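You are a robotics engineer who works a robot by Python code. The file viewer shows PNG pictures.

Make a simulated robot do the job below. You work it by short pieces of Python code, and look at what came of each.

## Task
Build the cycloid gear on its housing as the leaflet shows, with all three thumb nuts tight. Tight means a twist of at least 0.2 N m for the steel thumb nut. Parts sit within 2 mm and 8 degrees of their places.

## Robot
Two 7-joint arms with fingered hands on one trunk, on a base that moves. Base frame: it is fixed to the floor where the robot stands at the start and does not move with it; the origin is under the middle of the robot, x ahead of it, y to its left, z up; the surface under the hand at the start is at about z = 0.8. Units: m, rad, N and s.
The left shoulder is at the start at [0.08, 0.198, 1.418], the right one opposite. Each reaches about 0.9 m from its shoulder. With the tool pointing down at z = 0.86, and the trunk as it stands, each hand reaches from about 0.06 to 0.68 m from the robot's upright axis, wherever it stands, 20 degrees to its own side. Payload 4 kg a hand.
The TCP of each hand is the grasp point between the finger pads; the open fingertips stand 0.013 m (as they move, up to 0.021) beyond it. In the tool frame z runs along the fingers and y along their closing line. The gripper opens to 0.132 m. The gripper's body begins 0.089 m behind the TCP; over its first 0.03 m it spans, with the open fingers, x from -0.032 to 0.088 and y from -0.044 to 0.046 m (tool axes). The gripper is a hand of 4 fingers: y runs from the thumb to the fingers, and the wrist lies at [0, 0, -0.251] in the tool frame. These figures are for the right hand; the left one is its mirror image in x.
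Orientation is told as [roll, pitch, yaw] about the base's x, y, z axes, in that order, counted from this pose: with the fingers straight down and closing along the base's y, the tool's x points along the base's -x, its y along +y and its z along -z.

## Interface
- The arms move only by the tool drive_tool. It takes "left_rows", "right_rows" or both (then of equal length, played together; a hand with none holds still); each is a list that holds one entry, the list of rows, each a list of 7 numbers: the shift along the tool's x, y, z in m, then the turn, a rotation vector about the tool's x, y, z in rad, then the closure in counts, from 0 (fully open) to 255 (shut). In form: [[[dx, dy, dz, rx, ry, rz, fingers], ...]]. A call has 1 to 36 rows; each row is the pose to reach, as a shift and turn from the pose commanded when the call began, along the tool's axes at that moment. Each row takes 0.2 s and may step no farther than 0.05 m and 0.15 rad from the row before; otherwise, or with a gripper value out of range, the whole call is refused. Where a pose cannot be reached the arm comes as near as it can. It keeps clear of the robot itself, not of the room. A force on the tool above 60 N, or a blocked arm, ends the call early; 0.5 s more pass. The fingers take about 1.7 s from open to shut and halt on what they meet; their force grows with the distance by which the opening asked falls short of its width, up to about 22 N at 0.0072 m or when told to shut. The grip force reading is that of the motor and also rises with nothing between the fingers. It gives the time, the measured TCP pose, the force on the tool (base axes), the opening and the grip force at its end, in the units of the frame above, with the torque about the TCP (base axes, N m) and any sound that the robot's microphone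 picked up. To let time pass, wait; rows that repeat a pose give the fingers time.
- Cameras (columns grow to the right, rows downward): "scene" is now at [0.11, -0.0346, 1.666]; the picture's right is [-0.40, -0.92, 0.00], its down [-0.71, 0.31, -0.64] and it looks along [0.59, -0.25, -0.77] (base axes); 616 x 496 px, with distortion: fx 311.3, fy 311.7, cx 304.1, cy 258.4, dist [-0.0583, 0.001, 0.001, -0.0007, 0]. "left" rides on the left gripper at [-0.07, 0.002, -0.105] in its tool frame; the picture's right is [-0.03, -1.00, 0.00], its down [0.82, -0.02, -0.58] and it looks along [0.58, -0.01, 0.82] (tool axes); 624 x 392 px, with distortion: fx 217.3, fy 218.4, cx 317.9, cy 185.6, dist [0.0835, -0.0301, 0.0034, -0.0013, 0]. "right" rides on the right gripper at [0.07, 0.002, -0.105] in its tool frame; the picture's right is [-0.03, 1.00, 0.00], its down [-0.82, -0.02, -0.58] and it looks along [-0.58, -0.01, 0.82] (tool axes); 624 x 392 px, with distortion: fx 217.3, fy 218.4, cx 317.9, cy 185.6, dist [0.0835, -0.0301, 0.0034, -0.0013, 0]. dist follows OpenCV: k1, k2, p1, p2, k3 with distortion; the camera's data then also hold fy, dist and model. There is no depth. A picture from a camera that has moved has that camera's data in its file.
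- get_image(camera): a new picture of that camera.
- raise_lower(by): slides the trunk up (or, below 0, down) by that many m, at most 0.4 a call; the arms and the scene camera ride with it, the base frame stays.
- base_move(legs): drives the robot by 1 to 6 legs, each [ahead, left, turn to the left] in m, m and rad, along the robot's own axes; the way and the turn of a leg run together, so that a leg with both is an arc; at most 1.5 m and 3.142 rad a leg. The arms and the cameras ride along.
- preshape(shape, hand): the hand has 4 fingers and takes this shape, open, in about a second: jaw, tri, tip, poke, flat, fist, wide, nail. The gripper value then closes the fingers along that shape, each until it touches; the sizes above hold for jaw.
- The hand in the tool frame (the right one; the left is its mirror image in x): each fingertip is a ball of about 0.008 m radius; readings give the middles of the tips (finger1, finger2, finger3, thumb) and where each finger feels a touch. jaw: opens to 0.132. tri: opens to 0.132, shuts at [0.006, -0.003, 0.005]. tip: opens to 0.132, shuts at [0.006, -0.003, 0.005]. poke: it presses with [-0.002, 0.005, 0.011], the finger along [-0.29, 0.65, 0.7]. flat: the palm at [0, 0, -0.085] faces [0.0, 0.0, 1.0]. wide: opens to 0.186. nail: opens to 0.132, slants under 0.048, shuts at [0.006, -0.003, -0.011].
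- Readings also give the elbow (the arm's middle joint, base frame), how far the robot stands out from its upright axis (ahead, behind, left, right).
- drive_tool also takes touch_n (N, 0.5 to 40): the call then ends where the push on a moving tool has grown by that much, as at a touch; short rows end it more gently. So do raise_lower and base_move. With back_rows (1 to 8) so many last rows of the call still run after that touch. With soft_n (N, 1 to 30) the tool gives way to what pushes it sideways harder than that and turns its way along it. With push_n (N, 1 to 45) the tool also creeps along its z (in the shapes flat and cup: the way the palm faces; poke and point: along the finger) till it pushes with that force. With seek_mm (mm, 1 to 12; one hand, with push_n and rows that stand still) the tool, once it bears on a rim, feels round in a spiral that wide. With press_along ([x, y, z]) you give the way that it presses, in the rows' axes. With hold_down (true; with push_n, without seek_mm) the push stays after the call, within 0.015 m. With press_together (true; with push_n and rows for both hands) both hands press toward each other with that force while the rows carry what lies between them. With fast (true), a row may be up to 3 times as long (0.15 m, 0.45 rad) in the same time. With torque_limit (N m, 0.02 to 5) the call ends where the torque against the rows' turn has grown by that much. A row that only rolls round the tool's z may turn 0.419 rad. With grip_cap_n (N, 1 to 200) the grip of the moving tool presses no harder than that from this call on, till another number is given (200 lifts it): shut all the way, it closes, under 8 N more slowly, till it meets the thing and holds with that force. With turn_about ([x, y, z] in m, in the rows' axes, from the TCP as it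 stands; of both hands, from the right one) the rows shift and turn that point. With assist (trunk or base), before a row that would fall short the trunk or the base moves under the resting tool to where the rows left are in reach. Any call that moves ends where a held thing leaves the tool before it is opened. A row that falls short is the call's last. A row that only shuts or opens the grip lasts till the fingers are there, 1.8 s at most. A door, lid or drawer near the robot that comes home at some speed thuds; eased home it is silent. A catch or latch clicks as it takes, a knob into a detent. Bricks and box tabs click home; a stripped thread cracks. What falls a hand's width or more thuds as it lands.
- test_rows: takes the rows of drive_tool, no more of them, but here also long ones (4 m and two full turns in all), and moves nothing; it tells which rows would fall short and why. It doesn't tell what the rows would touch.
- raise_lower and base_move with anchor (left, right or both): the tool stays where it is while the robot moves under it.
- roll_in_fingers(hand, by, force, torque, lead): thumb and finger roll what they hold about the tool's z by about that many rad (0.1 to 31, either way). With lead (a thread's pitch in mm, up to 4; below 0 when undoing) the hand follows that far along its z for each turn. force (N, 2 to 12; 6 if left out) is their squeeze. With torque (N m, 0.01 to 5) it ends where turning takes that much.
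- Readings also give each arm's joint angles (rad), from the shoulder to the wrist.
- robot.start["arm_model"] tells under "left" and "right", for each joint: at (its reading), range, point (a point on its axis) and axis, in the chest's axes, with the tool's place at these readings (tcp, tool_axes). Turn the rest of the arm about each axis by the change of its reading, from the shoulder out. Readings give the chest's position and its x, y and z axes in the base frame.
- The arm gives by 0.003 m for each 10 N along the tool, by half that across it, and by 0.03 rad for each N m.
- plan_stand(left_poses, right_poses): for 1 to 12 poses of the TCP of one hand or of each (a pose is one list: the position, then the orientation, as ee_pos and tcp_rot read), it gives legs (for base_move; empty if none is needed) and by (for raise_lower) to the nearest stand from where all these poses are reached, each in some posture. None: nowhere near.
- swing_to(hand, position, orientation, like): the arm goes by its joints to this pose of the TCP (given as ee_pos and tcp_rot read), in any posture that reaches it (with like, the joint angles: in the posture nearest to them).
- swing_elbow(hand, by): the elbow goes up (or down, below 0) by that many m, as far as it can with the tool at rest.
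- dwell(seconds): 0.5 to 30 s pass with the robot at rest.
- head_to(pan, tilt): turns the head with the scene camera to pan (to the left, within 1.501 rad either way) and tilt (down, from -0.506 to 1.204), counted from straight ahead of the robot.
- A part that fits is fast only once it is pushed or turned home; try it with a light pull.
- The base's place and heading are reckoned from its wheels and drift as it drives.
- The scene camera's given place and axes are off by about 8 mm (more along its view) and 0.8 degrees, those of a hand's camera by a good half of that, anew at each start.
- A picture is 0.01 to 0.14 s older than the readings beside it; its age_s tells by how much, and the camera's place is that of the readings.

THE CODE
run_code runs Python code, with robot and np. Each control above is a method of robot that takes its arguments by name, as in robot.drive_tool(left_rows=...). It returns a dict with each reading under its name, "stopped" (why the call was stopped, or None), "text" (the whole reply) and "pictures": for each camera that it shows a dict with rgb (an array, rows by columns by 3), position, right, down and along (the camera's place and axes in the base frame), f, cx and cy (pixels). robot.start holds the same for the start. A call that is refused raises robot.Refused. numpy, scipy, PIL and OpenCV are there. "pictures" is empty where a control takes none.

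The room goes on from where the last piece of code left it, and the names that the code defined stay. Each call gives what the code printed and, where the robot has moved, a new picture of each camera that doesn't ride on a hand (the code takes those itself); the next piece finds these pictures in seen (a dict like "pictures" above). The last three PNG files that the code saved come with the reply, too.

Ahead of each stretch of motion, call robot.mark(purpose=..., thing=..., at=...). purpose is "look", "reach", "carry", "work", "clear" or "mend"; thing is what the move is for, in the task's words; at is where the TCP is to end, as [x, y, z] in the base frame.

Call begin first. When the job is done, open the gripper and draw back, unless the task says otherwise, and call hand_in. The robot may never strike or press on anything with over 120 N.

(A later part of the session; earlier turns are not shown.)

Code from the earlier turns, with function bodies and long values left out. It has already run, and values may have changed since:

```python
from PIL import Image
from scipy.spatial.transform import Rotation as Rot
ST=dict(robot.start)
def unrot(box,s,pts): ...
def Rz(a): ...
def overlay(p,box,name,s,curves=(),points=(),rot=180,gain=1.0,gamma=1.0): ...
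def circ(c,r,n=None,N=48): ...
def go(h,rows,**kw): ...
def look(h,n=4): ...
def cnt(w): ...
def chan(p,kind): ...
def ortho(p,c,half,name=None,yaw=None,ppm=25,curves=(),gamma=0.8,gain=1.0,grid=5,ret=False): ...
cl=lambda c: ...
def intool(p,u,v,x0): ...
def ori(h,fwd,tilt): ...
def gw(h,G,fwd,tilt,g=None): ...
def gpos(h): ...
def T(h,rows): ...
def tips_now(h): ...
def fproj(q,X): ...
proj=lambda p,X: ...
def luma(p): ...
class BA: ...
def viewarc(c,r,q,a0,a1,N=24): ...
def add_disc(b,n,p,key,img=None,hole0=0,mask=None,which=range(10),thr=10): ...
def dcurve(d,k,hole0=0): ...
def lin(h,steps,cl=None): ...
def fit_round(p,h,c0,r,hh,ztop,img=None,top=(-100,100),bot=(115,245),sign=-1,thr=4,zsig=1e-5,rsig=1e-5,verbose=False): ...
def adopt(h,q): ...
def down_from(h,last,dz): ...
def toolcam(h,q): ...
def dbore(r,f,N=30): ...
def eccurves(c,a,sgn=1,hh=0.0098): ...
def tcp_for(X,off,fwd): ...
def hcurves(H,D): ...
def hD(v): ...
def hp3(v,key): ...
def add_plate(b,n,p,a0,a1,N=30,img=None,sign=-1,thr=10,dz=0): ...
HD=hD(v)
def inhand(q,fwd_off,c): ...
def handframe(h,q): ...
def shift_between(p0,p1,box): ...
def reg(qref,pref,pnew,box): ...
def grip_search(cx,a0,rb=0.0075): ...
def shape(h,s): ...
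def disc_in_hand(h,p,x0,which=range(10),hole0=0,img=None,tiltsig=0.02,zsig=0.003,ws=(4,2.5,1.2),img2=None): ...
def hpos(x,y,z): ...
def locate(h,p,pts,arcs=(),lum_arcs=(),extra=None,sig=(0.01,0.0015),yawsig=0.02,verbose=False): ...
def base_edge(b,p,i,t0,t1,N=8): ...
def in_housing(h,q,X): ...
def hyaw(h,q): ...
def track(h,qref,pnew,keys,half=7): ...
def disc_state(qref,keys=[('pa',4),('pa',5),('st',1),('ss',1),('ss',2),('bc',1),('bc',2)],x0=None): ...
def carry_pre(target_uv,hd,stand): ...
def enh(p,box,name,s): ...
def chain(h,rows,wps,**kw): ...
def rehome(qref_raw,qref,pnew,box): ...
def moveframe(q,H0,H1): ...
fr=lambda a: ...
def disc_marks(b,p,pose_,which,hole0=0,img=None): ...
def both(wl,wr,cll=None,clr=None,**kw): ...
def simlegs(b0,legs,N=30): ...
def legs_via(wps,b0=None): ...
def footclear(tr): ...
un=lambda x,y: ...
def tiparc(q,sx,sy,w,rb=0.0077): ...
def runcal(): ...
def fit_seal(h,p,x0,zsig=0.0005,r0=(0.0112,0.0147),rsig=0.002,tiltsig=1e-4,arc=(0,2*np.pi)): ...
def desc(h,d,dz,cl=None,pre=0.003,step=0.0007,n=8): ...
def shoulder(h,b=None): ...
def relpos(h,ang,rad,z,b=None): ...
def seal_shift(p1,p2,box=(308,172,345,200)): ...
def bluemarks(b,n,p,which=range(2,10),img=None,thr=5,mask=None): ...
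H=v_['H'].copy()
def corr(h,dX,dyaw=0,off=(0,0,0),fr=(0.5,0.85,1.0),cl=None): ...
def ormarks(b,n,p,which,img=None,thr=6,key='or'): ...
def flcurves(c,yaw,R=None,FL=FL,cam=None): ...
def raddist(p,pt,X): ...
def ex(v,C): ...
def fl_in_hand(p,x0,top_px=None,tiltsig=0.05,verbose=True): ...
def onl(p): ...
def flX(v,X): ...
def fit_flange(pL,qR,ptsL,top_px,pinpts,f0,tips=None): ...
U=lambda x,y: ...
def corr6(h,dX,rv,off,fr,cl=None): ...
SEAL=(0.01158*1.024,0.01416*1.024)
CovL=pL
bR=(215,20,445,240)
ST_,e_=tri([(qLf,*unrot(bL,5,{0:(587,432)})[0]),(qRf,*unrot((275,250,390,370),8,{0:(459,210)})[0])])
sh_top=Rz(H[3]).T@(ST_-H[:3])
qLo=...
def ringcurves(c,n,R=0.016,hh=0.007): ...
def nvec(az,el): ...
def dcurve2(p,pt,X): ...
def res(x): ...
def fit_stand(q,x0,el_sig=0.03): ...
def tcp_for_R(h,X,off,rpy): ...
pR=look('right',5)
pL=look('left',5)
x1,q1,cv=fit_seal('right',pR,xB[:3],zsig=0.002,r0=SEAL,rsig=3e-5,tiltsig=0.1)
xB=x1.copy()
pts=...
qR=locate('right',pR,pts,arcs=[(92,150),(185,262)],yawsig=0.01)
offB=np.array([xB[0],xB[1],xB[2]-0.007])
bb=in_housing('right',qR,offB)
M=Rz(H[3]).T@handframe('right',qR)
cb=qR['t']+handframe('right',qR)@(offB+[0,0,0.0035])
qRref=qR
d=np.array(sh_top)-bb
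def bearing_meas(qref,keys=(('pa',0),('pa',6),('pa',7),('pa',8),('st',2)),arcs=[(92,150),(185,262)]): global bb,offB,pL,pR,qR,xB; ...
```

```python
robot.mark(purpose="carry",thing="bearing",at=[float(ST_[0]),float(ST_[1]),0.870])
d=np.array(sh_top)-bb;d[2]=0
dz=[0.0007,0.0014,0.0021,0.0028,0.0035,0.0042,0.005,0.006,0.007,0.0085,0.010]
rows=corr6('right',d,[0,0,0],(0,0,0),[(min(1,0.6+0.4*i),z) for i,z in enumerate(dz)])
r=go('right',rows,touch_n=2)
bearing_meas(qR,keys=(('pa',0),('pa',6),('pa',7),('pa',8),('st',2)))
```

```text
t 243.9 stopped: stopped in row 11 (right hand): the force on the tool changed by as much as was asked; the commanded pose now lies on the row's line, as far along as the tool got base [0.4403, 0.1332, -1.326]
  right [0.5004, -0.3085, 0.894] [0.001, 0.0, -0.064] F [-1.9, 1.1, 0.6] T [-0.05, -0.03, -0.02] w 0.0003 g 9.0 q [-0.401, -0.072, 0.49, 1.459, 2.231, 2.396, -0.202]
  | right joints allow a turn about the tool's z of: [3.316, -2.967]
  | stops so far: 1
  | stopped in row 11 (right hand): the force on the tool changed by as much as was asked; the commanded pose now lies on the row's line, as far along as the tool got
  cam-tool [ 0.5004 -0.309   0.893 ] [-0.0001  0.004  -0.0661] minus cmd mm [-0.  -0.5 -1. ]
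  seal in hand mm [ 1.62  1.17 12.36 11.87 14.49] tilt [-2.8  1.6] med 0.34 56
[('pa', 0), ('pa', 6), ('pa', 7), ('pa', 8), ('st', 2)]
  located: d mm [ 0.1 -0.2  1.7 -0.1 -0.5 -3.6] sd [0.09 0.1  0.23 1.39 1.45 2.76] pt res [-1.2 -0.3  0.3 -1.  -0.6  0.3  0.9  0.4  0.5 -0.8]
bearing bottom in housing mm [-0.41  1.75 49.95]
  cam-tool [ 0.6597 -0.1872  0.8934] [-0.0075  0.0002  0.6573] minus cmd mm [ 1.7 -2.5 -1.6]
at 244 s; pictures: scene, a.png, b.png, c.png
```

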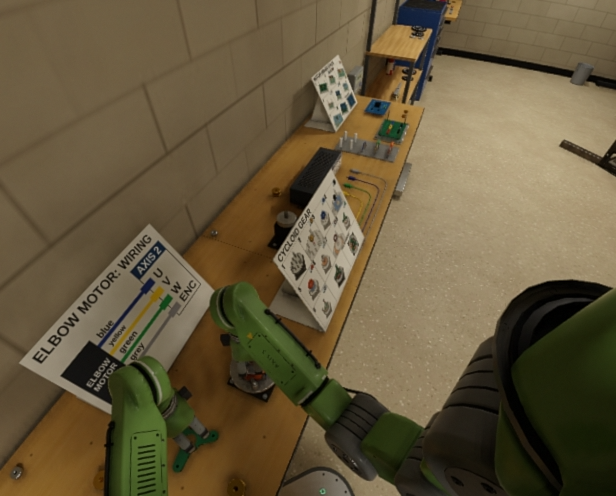

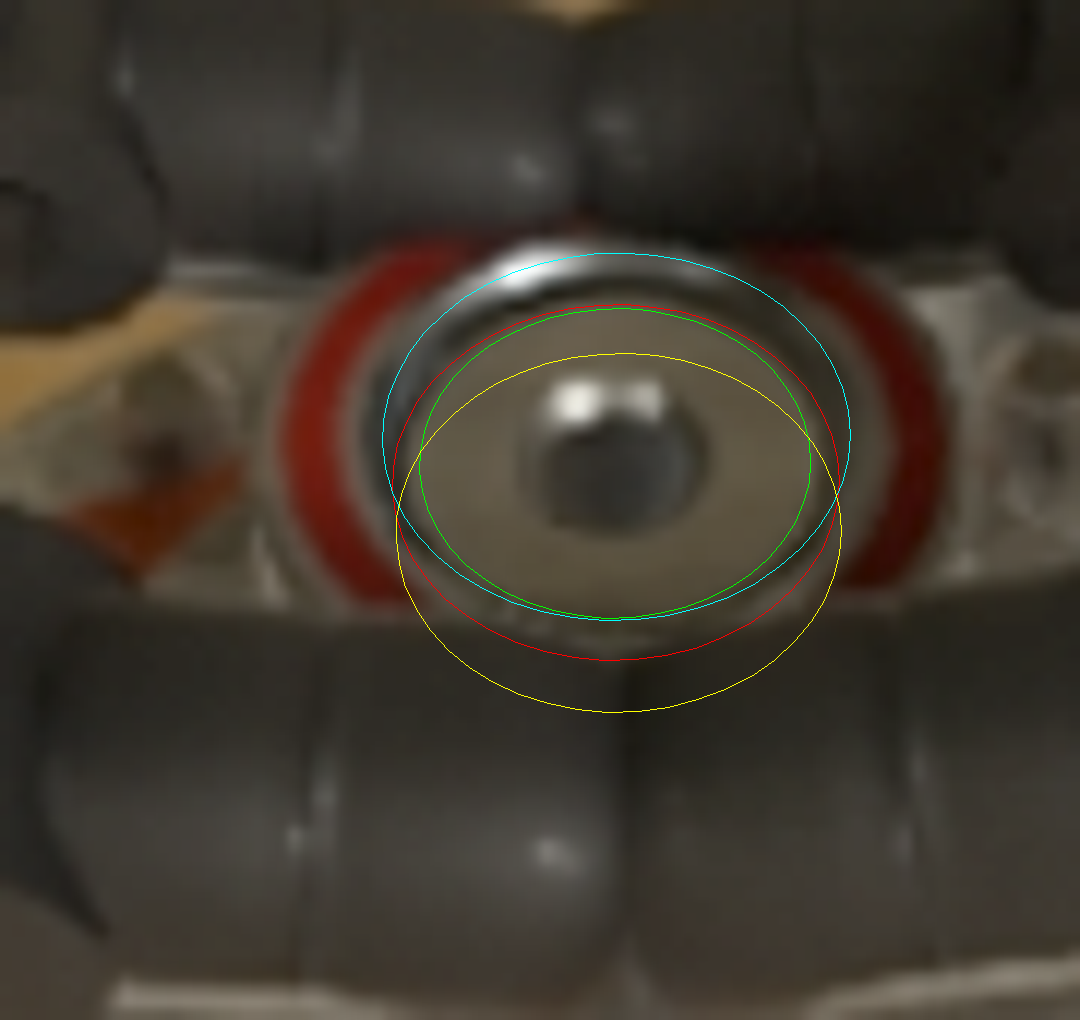

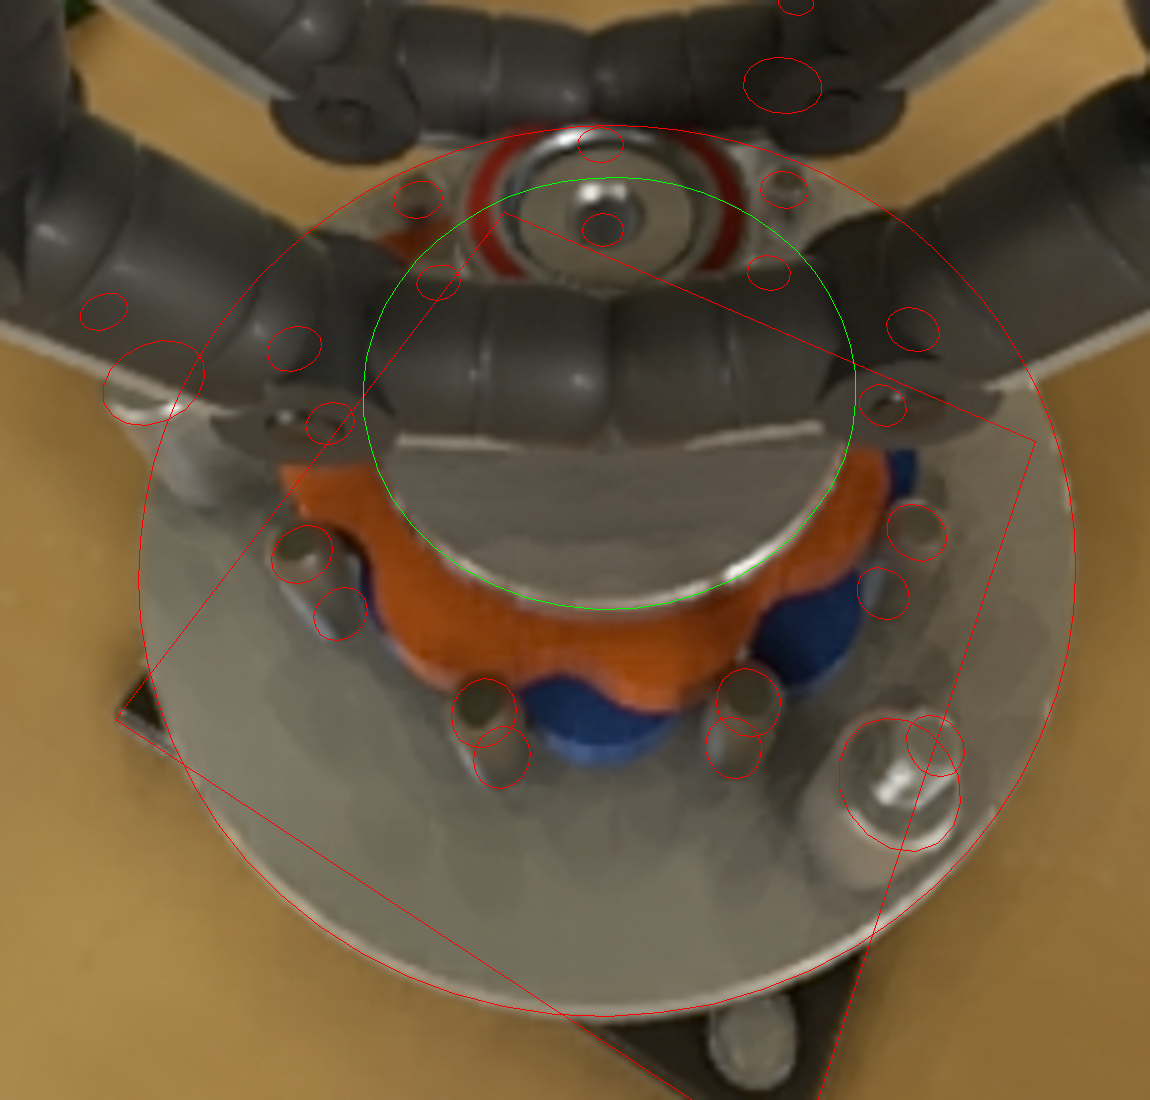

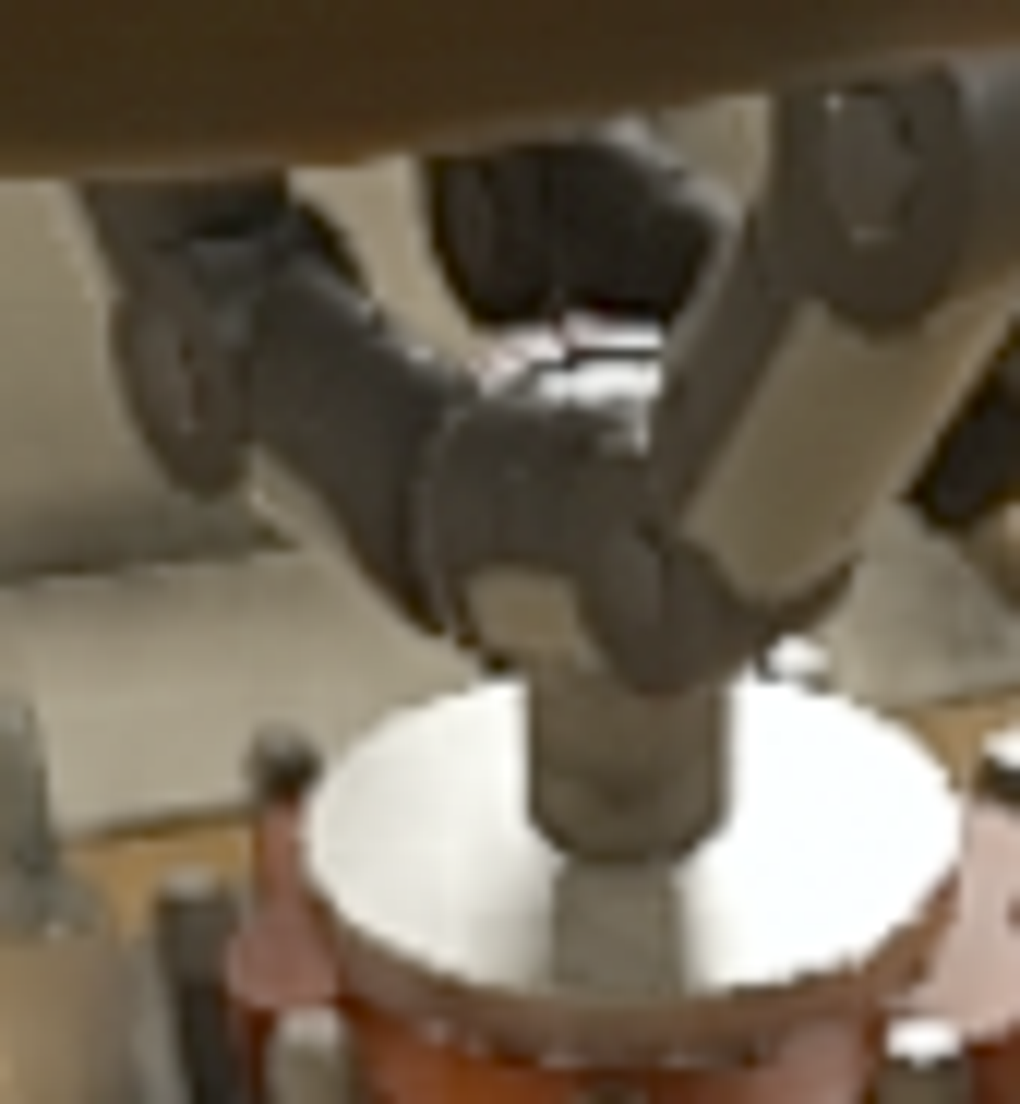

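```python
print(r['text'])
Image.fromarray(pR['rgb']).resize((1248,784),Image.BICUBIC).rotate(180).save('a.png')
overlay(pR,(270,140,390,250),'b.png',9,[],gamma=0.55)
overlay(pL,(290,330,375,392),'c.png',12,[],gamma=0.45)
```

```text
time: 243.9
left_ee_pos: [0.6602, -0.1864, 0.8935]
left_tcp_rot: [-0.006, 0.001, 0.66]
left_force: [-1.0, -0.3, -0.4]
left_ft_torque: [0.02, 0.01, -0.01]
left_width: 0.0649
left_grip_force: 0.0
left_shape: jaw
left_fingertips: [[-0.0184, 0.0409, 0.0051], [0.0183, 0.0402, 0.0046], [0.018, -0.0396, 0.0051], [-0.0181, -0.0401, 0.0045]]
left_joint angles: [-0.215, -0.717, 1.045, 1.443, 2.358, 2.203, -0.147]
left_elbow: [0.6494, 0.1237, 1.1194]
right_ee_pos: [0.5004, -0.3085, 0.894]
right_tcp_rot: [0.001, 0.0, -0.064]
right_force: [-1.9, 1.1, 0.6]
right_ft_torque: [-0.05, -0.03, -0.02]
right_width: 0.0003
right_grip_force: 9.0
right_shape: nail
right_fingertips: [[0.0181, 0.0027, -0.0117], [-0.018, 0.0039, -0.011], [-0.0181, -0.0043, -0.0113], [0.0191, -0.0061, -0.0119]]
right_joint angles: [-0.401, -0.072, 0.49, 1.459, 2.231, 2.396, -0.202]
right_elbow: [0.3219, -0.0654, 1.0867]
right joints allow a turn about the tool's z of: [3.316, -2.967]
trunk travel left (down, up): [-0.803, 0.037]
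robot x, y, heading: [0.4403, 0.1332, -1.326]
stands out: [0.507, 0.275, 0.285, 0.287]
chest position: [0.4406, 0.1302, 1.3933]
chest axes: [[0.2377, -0.9713, -0.0011], [0.9713, 0.2377, 0.0], [0.0003, -0.001, 1.0]]
head pan, tilt: [-0.408, 0.876]
stops so far: 1
stopped in row 11 (right hand): the force on the tool changed by as much as was asked; the commanded pose now lies on the row's line, as far along as the tool got
at 244 s; pictures: a.png, b.png, c.png
```

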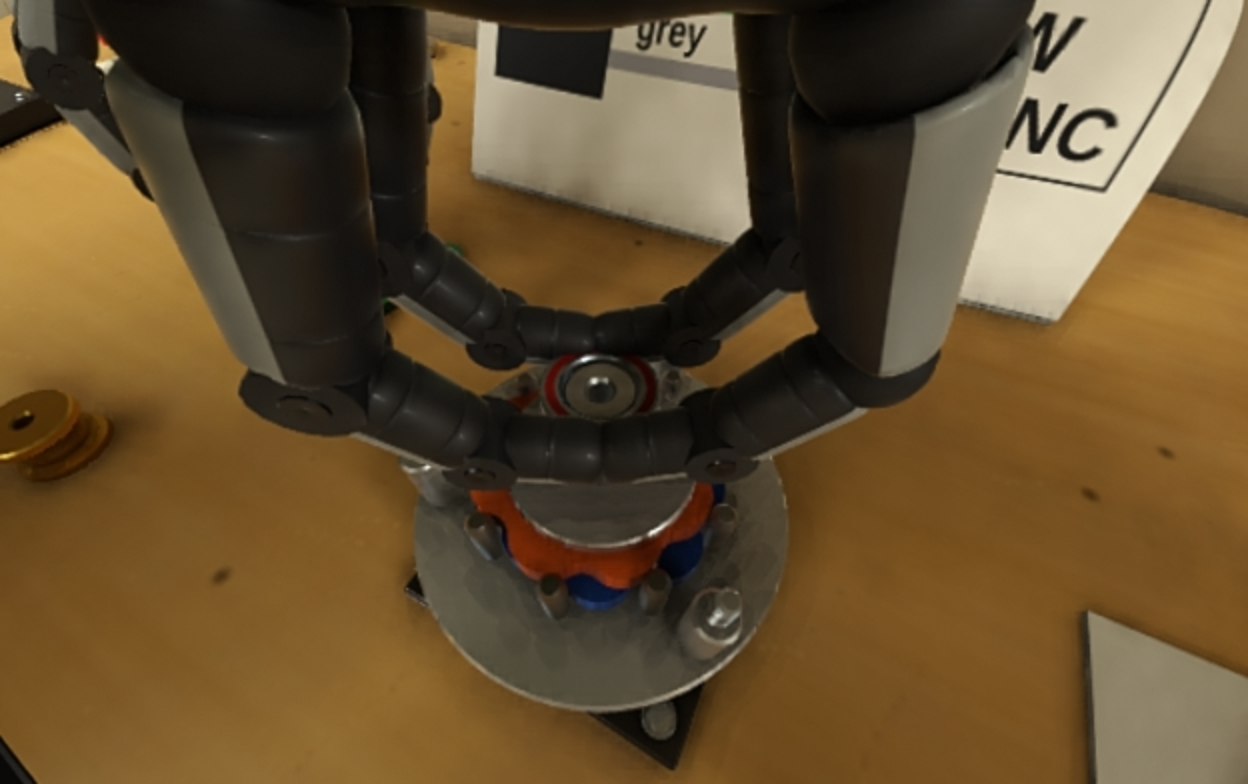

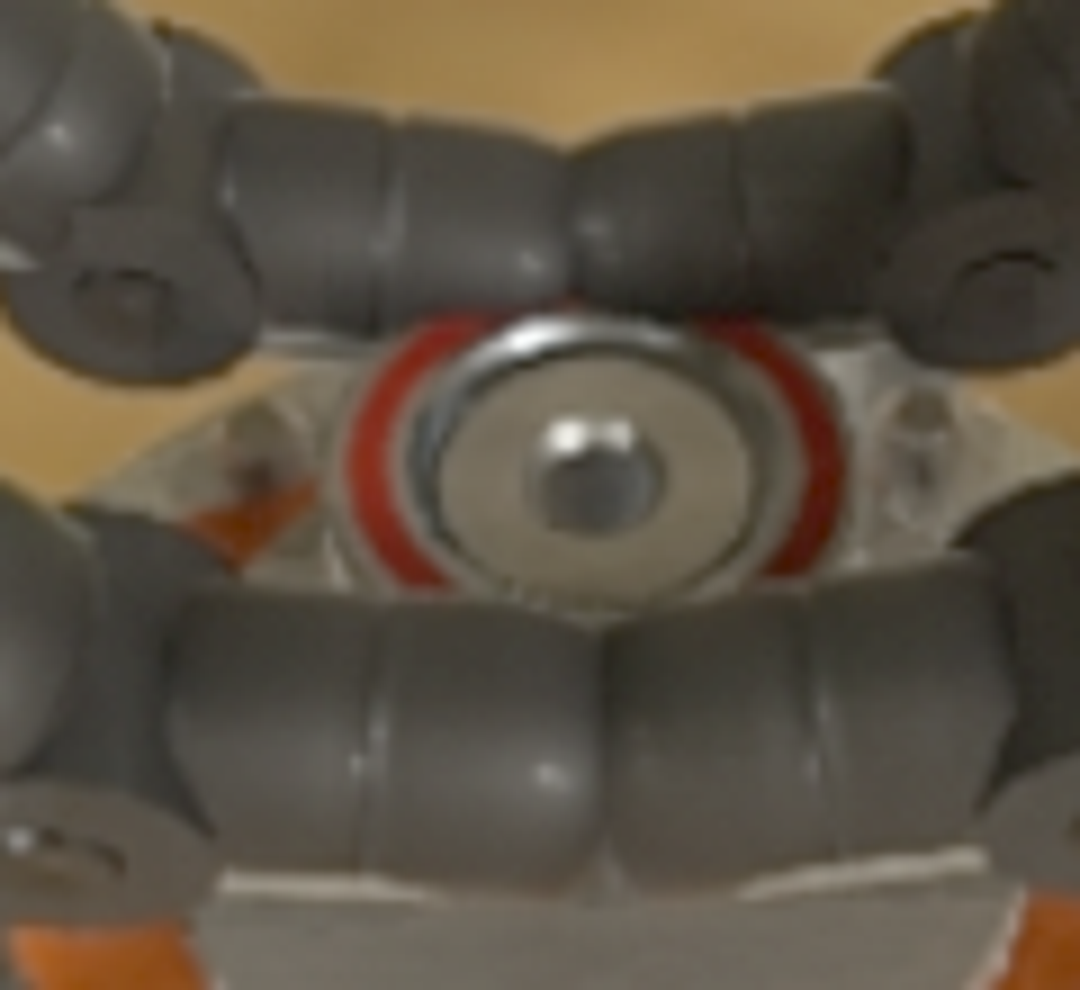

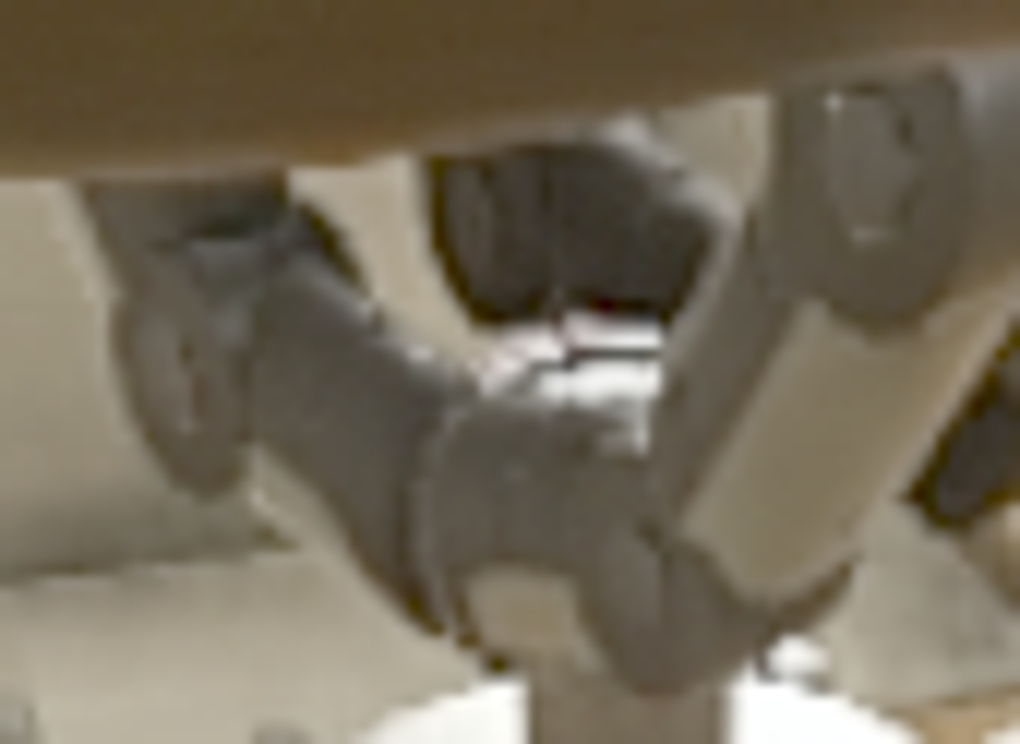

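```python
rows=lin('right',[[-0.0002,0.0001,-0.001],[-0.0003,0.00015,-0.002],[-0.0003,0.00015,-0.0035],[-0.0003,0.00015,-0.005],[-0.0003,0.00015,-0.006]])
r=go('right',rows,touch_n=4)
print(ST['right_fingertips'])
pR=look('right',6);pL=look('left',5)
overlay(pR,(270,140,390,250),'b.png',9,[],gamma=0.55)
overlay(pL,(290,300,375,392),'c.png',12,[],gamma=0.6)
```

```text
t 245.4 stopped: None base [0.4403, 0.1332, -1.326]
  right [0.5012, -0.3081, 0.8877] [0.001, 0.0, -0.066] F [0.1, 0.9, -0.4] T [0.02, -0.02, -0.02] w 0.0003 g 8.9 q [-0.4, -0.068, 0.473, 1.459, 2.251, 2.368, -0.183]
  | right joints allow a turn about the tool's z of: [3.142, -2.967]
  | stops so far: 1
  cmd [ 0.5001 -0.3084  0.888 ] [ 0.001  0.    -0.064] reading-cmd mm [ 1.1  0.3 -0.3]
[[0.0175, 0.0021, -0.0117], [-0.018, 0.0039, -0.011], [-0.0178, -0.0036, -0.0107], [0.0191, -0.0061, -0.0119]]
  cam-tool [ 0.5001 -0.309   0.8866] [-0.0013  0.0029 -0.0653] minus cmd mm [ 0.  -0.6 -1.4]
  cam-tool [ 0.6598 -0.187   0.8934] [-0.0075  0.0003  0.6573] minus cmd mm [ 1.8 -2.3 -1.6]
at 246 s; pictures: scene, b.png, c.png
```

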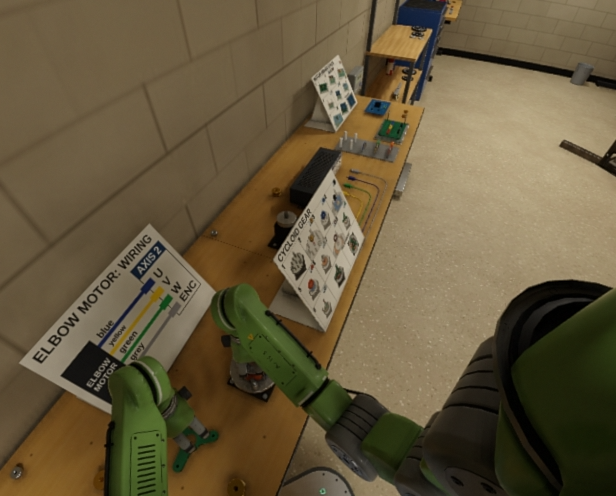

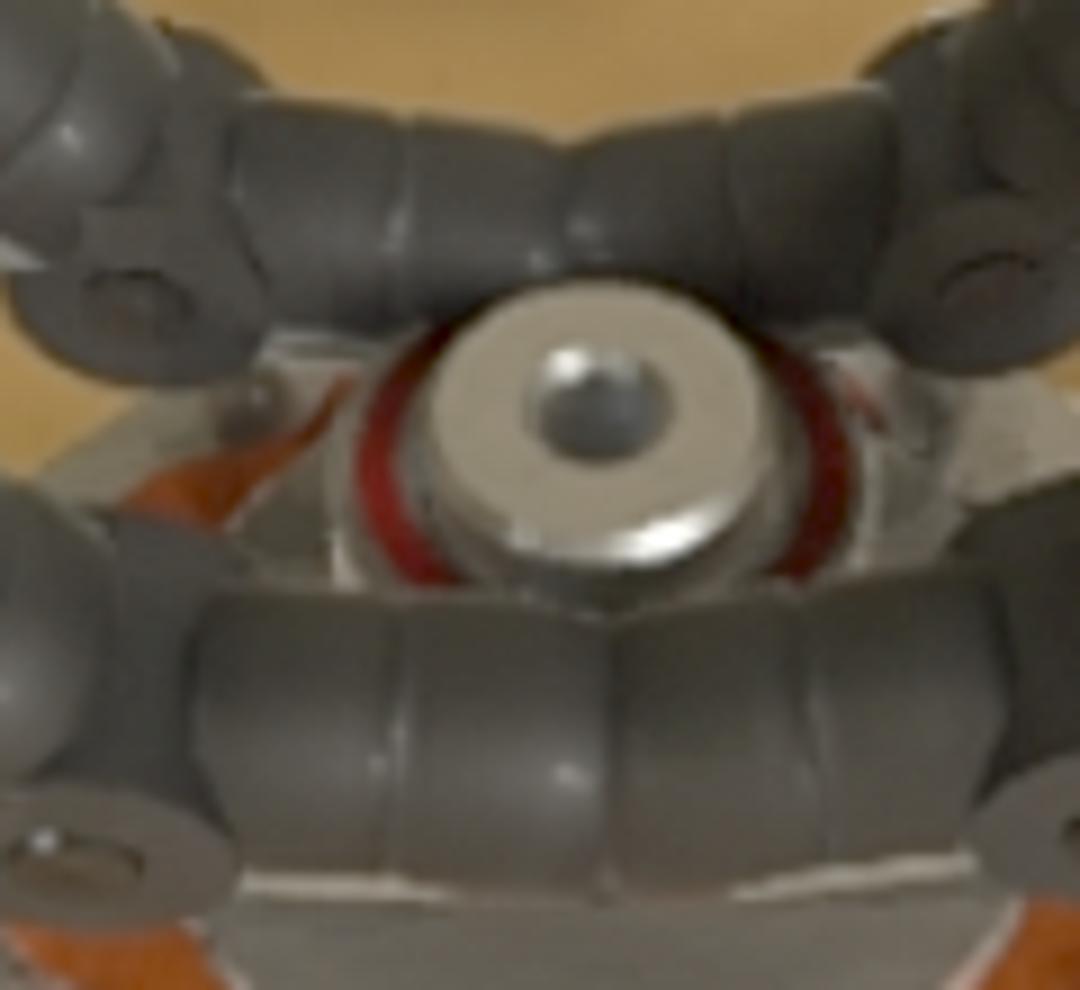

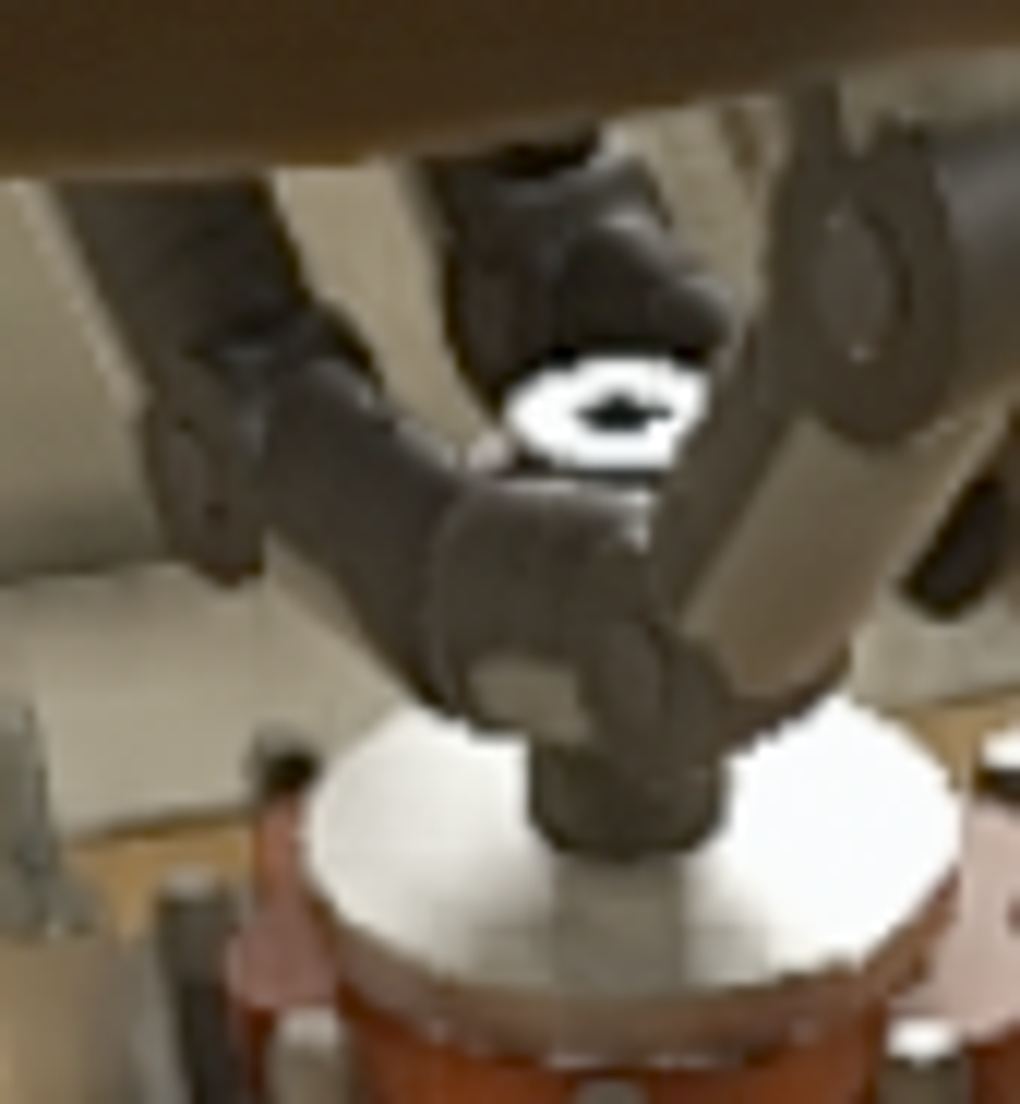

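```python
rows=lin('right',[[0,0,-z] for z in (0.003,0.007,0.011,0.0135,0.015,0.016,0.017,0.018,0.019,0.020)])
r=go('right',rows,touch_n=4)
print(ST['right_fingertips'])
pR=look('right',6);pL=look('left',5)
pts=track('right',qR,pR,[('pa',0),('pa',6),('pa',7),('pa',8),('st',2)]);print(list(pts))
qR=locate('right',pR,pts,arcs=[(100,150),(185,255)],yawsig=0.01);print(in_housing('right',qR,offB)*1000)
overlay(qR,(230,60,430,260),'b.png',5,hcurves(H,HD),gamma=0.6)
overlay(pL,(290,300,375,392),'c.png',12,[],gamma=0.6)
```

```text
t 247.6 stopped: stopped in row 8 (right hand): the force on the tool changed by as much as was asked; the commanded pose now lies on the row's line, as far along as the tool got base [0.4403, 0.1332, -1.326]
  right [0.5006, -0.3089, 0.8728] [0.001, 0.0, -0.064] F [-0.3, 0.4, 0.6] T [-0.02, -0.03, 0.0] w 0.0003 g 10.3 q [-0.398, -0.056, 0.429, 1.45, 2.299, 2.299, -0.136]
  | right joints allow a turn about the tool's z of: [3.142, -2.967]
  | stops so far: 1
  | stopped in row 8 (right hand): the force on the tool changed by as much as was asked; the commanded pose now lies on the row's line, as far along as the tool got
[[0.0175, 0.0021, -0.0117], [-0.0189, 0.0031, -0.0116], [-0.0177, -0.0033, -0.0106], [0.0184, -0.0055, -0.0105]]
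  cam-tool [ 0.5007 -0.3082  0.871 ] [-0.0027  0.0024 -0.0641] minus cmd mm [ 0.1  0.7 -1.8]
  cam-tool [ 0.6599 -0.187   0.8934] [-0.0074  0.0005  0.6574] minus cmd mm [ 2.  -2.3 -1.6]
[('pa', 6), ('pa', 7), ('pa', 8), ('st', 2)]
  located: d mm [-0.9 -0.9  2.7  0.4 -0.4 -3.7] sd [0.07 0.08 0.21 1.4  1.44 2.72] pt res [-0.3  0.5  0.4 -0.5 -0.7 -0.4  0.1 -0.3]
[-0.1212  1.0392 28.9509]
at 248 s; pictures: scene, b.png, c.png
```

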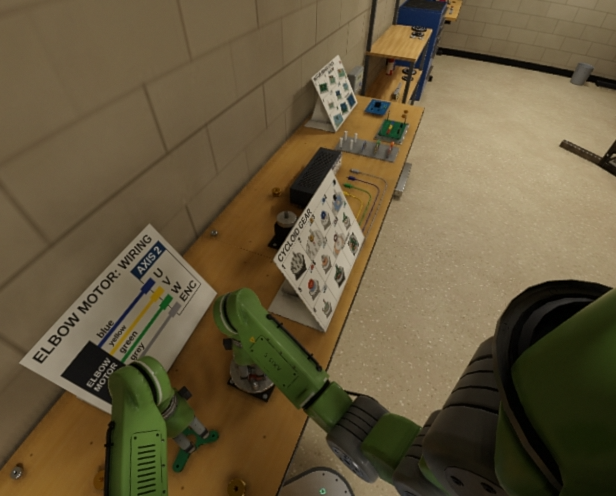

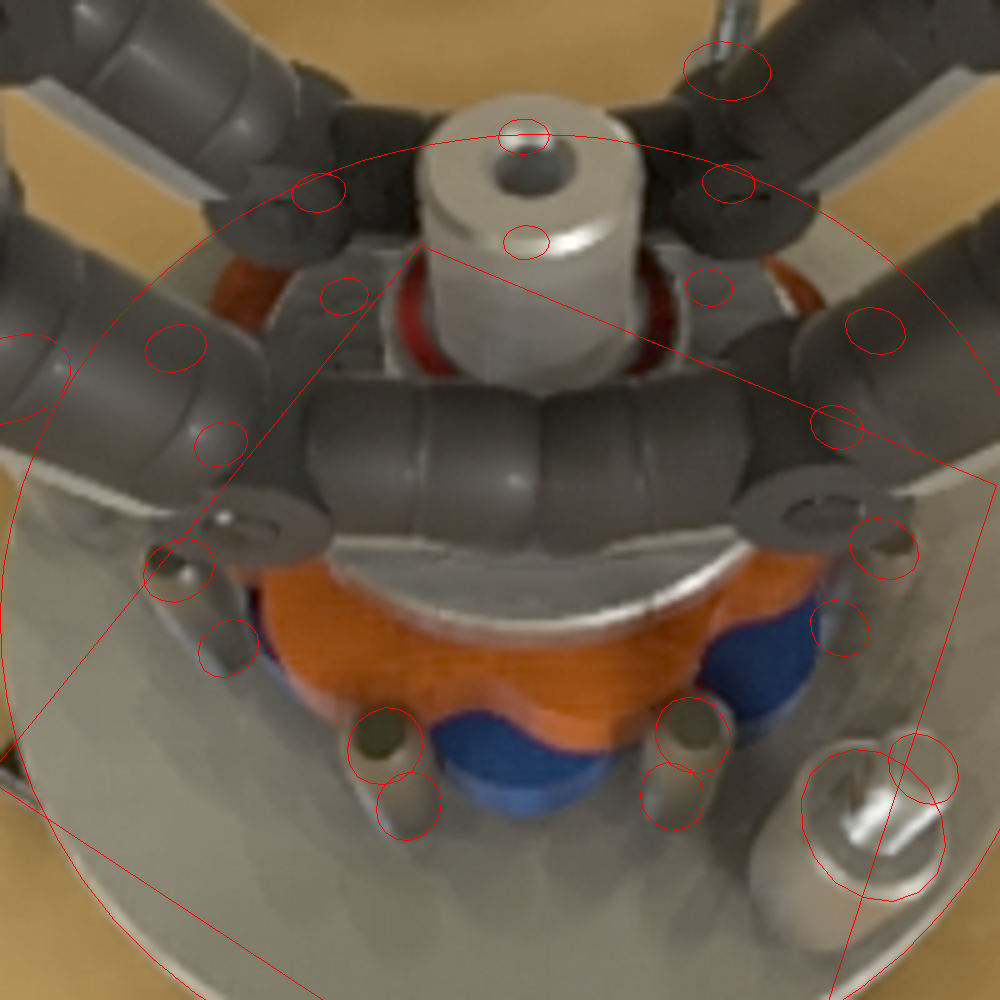

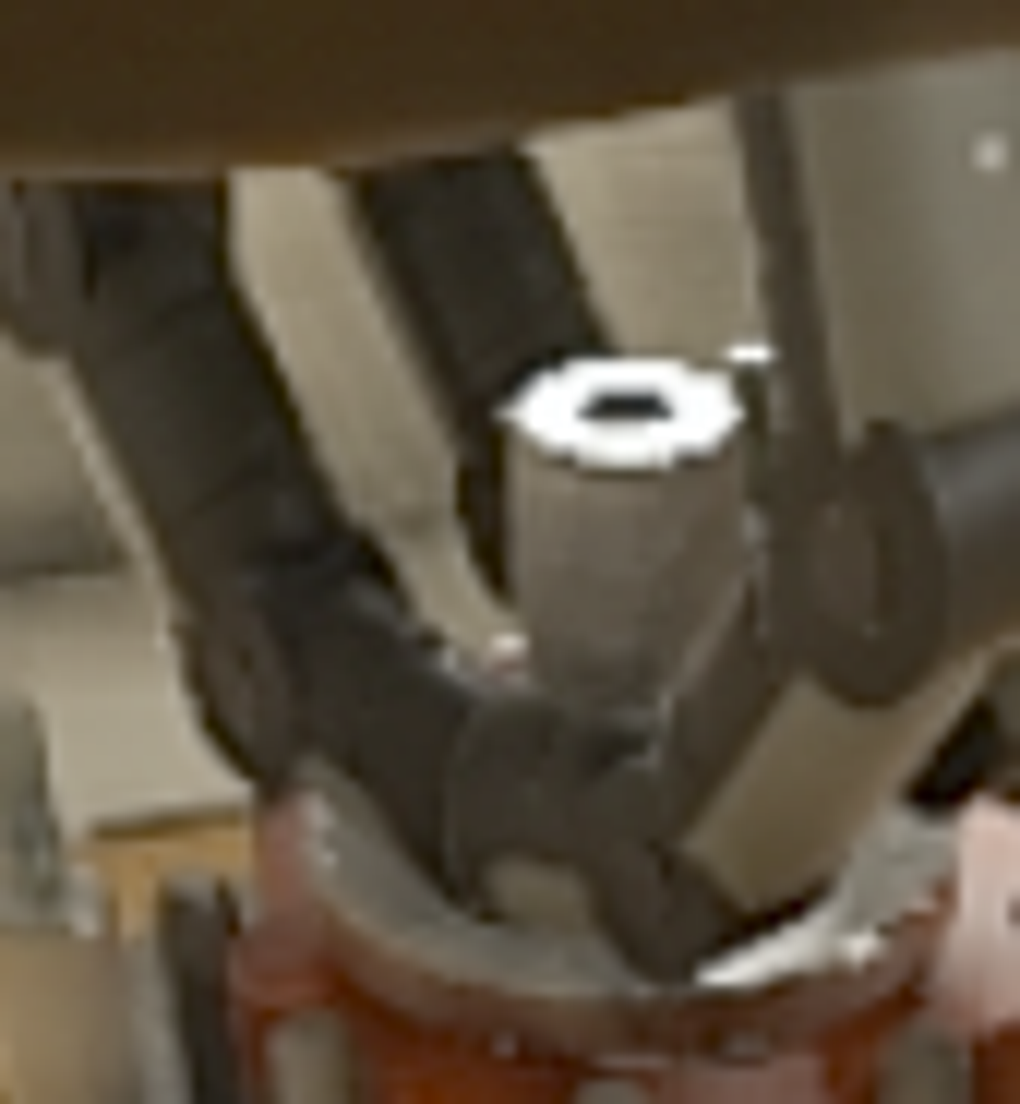

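```python
robot.mark(purpose="clear",thing="bearing",at=[float(ST_[0]),float(ST_[1]),0.925])
rows=lin('right',[[0,0,0.0003]],cl=cnt(0.012))+lin('right',[[0,0,0.0006]],cl=cnt(0.024))+lin('right',[[0,0,0.001]],cl=cnt(0.034))+lin('right',[[0,0,0.0015]],cl=cnt(0.036))+lin('right',[[0,0,0.004],[0,0,0.012]],cl=cnt(0.036))+lin('right',[[0,0,0.03]],cl=cnt(0.04))+lin('right',[[0,0,0.046],[0,0,0.052]],cl=cnt(0.048))
r=go('right',rows)
print(ST['right_fingertips'])
pR=look('right',6);pL=look('left',5)
overlay(pR,bR,'b.png',5,[],gamma=0.7)
overlay(pL,(290,300,375,392),'c.png',12,[],gamma=0.6)
```

```text
t 251.2 stopped: None base [0.4403, 0.1332, -1.326]
  right [0.5017, -0.3074, 0.9252] [0.001, -0.002, -0.064] F [-0.4, 0.4, 0.8] T [0.03, -0.04, 0.02] w 0.0484 g 0.0 q [-0.401, -0.113, 0.606, 1.463, 2.115, 2.55, -0.318]
  | right joints allow a turn about the tool's z of: [3.491, -2.967]
  | stops so far: 1
  cmd [ 0.5006 -0.3089  0.9248] [ 0.001  0.    -0.064] reading-cmd mm [1.1 1.5 0.4]
[[0.0172, 0.0317, -0.0107], [-0.0182, 0.0318, -0.011], [-0.0185, -0.0321, -0.0114], [0.0177, -0.0317, -0.0112]]
  cam-tool [ 0.5007 -0.3069  0.9253] [-0.0004  0.0032 -0.0659] minus cmd mm [0.1 2.  0.5]
  cam-tool [ 0.66   -0.1873  0.8932] [-0.0071  0.0004  0.6574] minus cmd mm [ 2.1 -2.6 -1.8]
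at 251 s; pictures: scene, b.png, c.png
```

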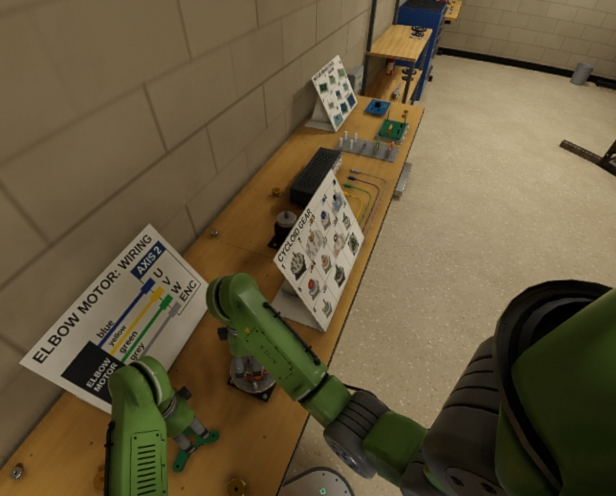

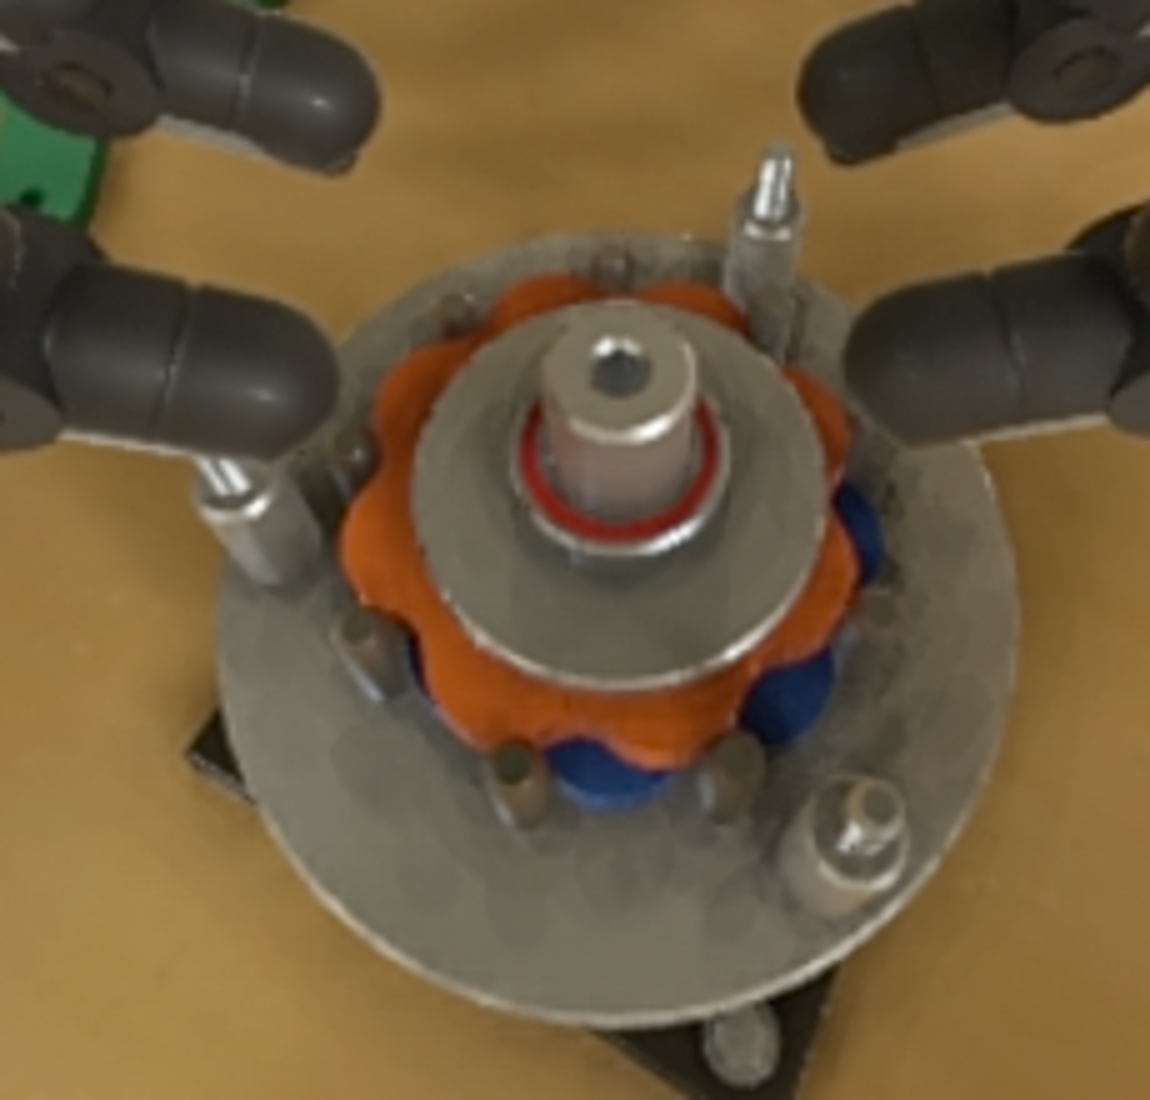

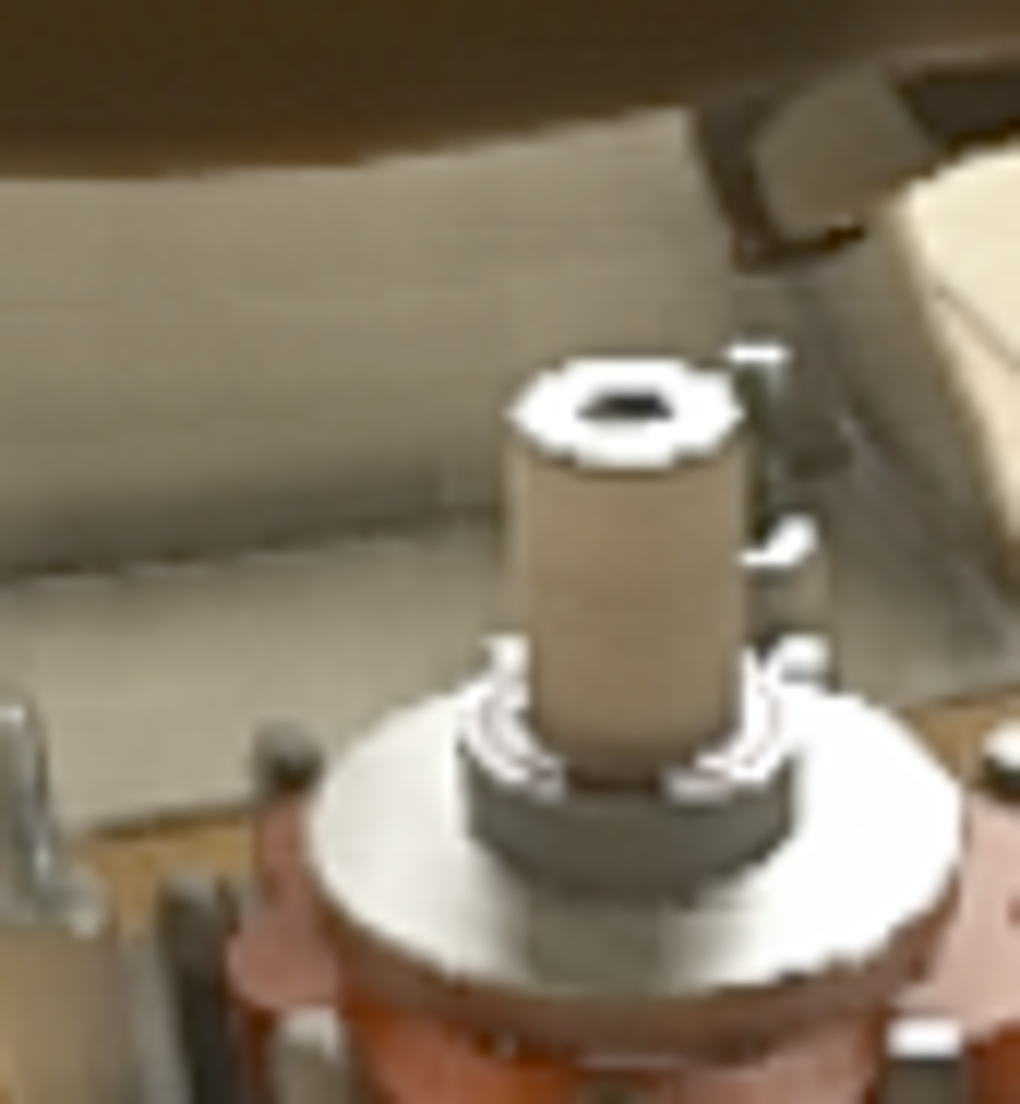

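```python
pts=unrot(bR,5,{('pa',0):(878,609),('pa',3):(612,262),('pa',4):(454,308),('pa',6):(358,624),('pa',7):(512,766),('pa',8):(738,755),('st',2):(877,800),('st',0):(779,152)})
qR=locate('right',pR,pts,arcs=[(75,150),(185,275)],yawsig=0.01);qRtop=qR;pRtop=pR
b=BA();b.pic('p','right',pR,(1e-6,1e-6));b.var('c',np.r_[hpos(0.0002,0.0006,0.033)],[.001,.001,.005])
im=chan(pR,'RG')
for k,s in ((0,-1),(1,1)): b.edge('p',lambda v,q,k=k:viewarc(v['c']+(pR['position']-qR['position']),SEAL[k],q,80,280),im,s,closed=False)
v=b.solve(verbose=False);print('seal top in housing mm',(Rz(H[3]).T@(v['c']-H[:3])*1000).round(2),b.sd['c']*1000)
cB=hpos(0.0002,0.0006,0.0295)
overlay(qR,(290,100,365,175),'a.png',12,ringcurves(cB,[0,0,1])[:3],gamma=0.7)
ql=reg(qLo,CovL,pL,(200,330,290,385)) if False else qLo
ql=dict(qLo);ql['rgb']=pL['rgb']
overlay(ql,(290,300,375,392),'b.png',12,ringcurves(cB,[0,0,1])[:2]+[circ(ST_,0.0088),circ(hpos(0.0002,0.0006,0.026),0.031)],gamma=0.6)
Image.fromarray(pL['rgb']).resize((1248,784),Image.BICUBIC).rotate(180).save('c.png')
```

```text
located: d mm [-0.6 -1.2  0.8 -0.1 -2.2  0.4] sd [0.13 0.13 0.27 1.41 1.43 2.55] pt res [-0.8 -0.5  0.6  3.7  0.9  1.2 -0.6 -1.6 -0.9 -0.1  1.3 -1.6 -0.5 -2.3  0.1 -0.1]
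seal top in housing mm [ 0.37  0.28 33.88] [0.449  0.0899 1.1725]
at 251 s; pictures: a.png, b.png, c.png
```

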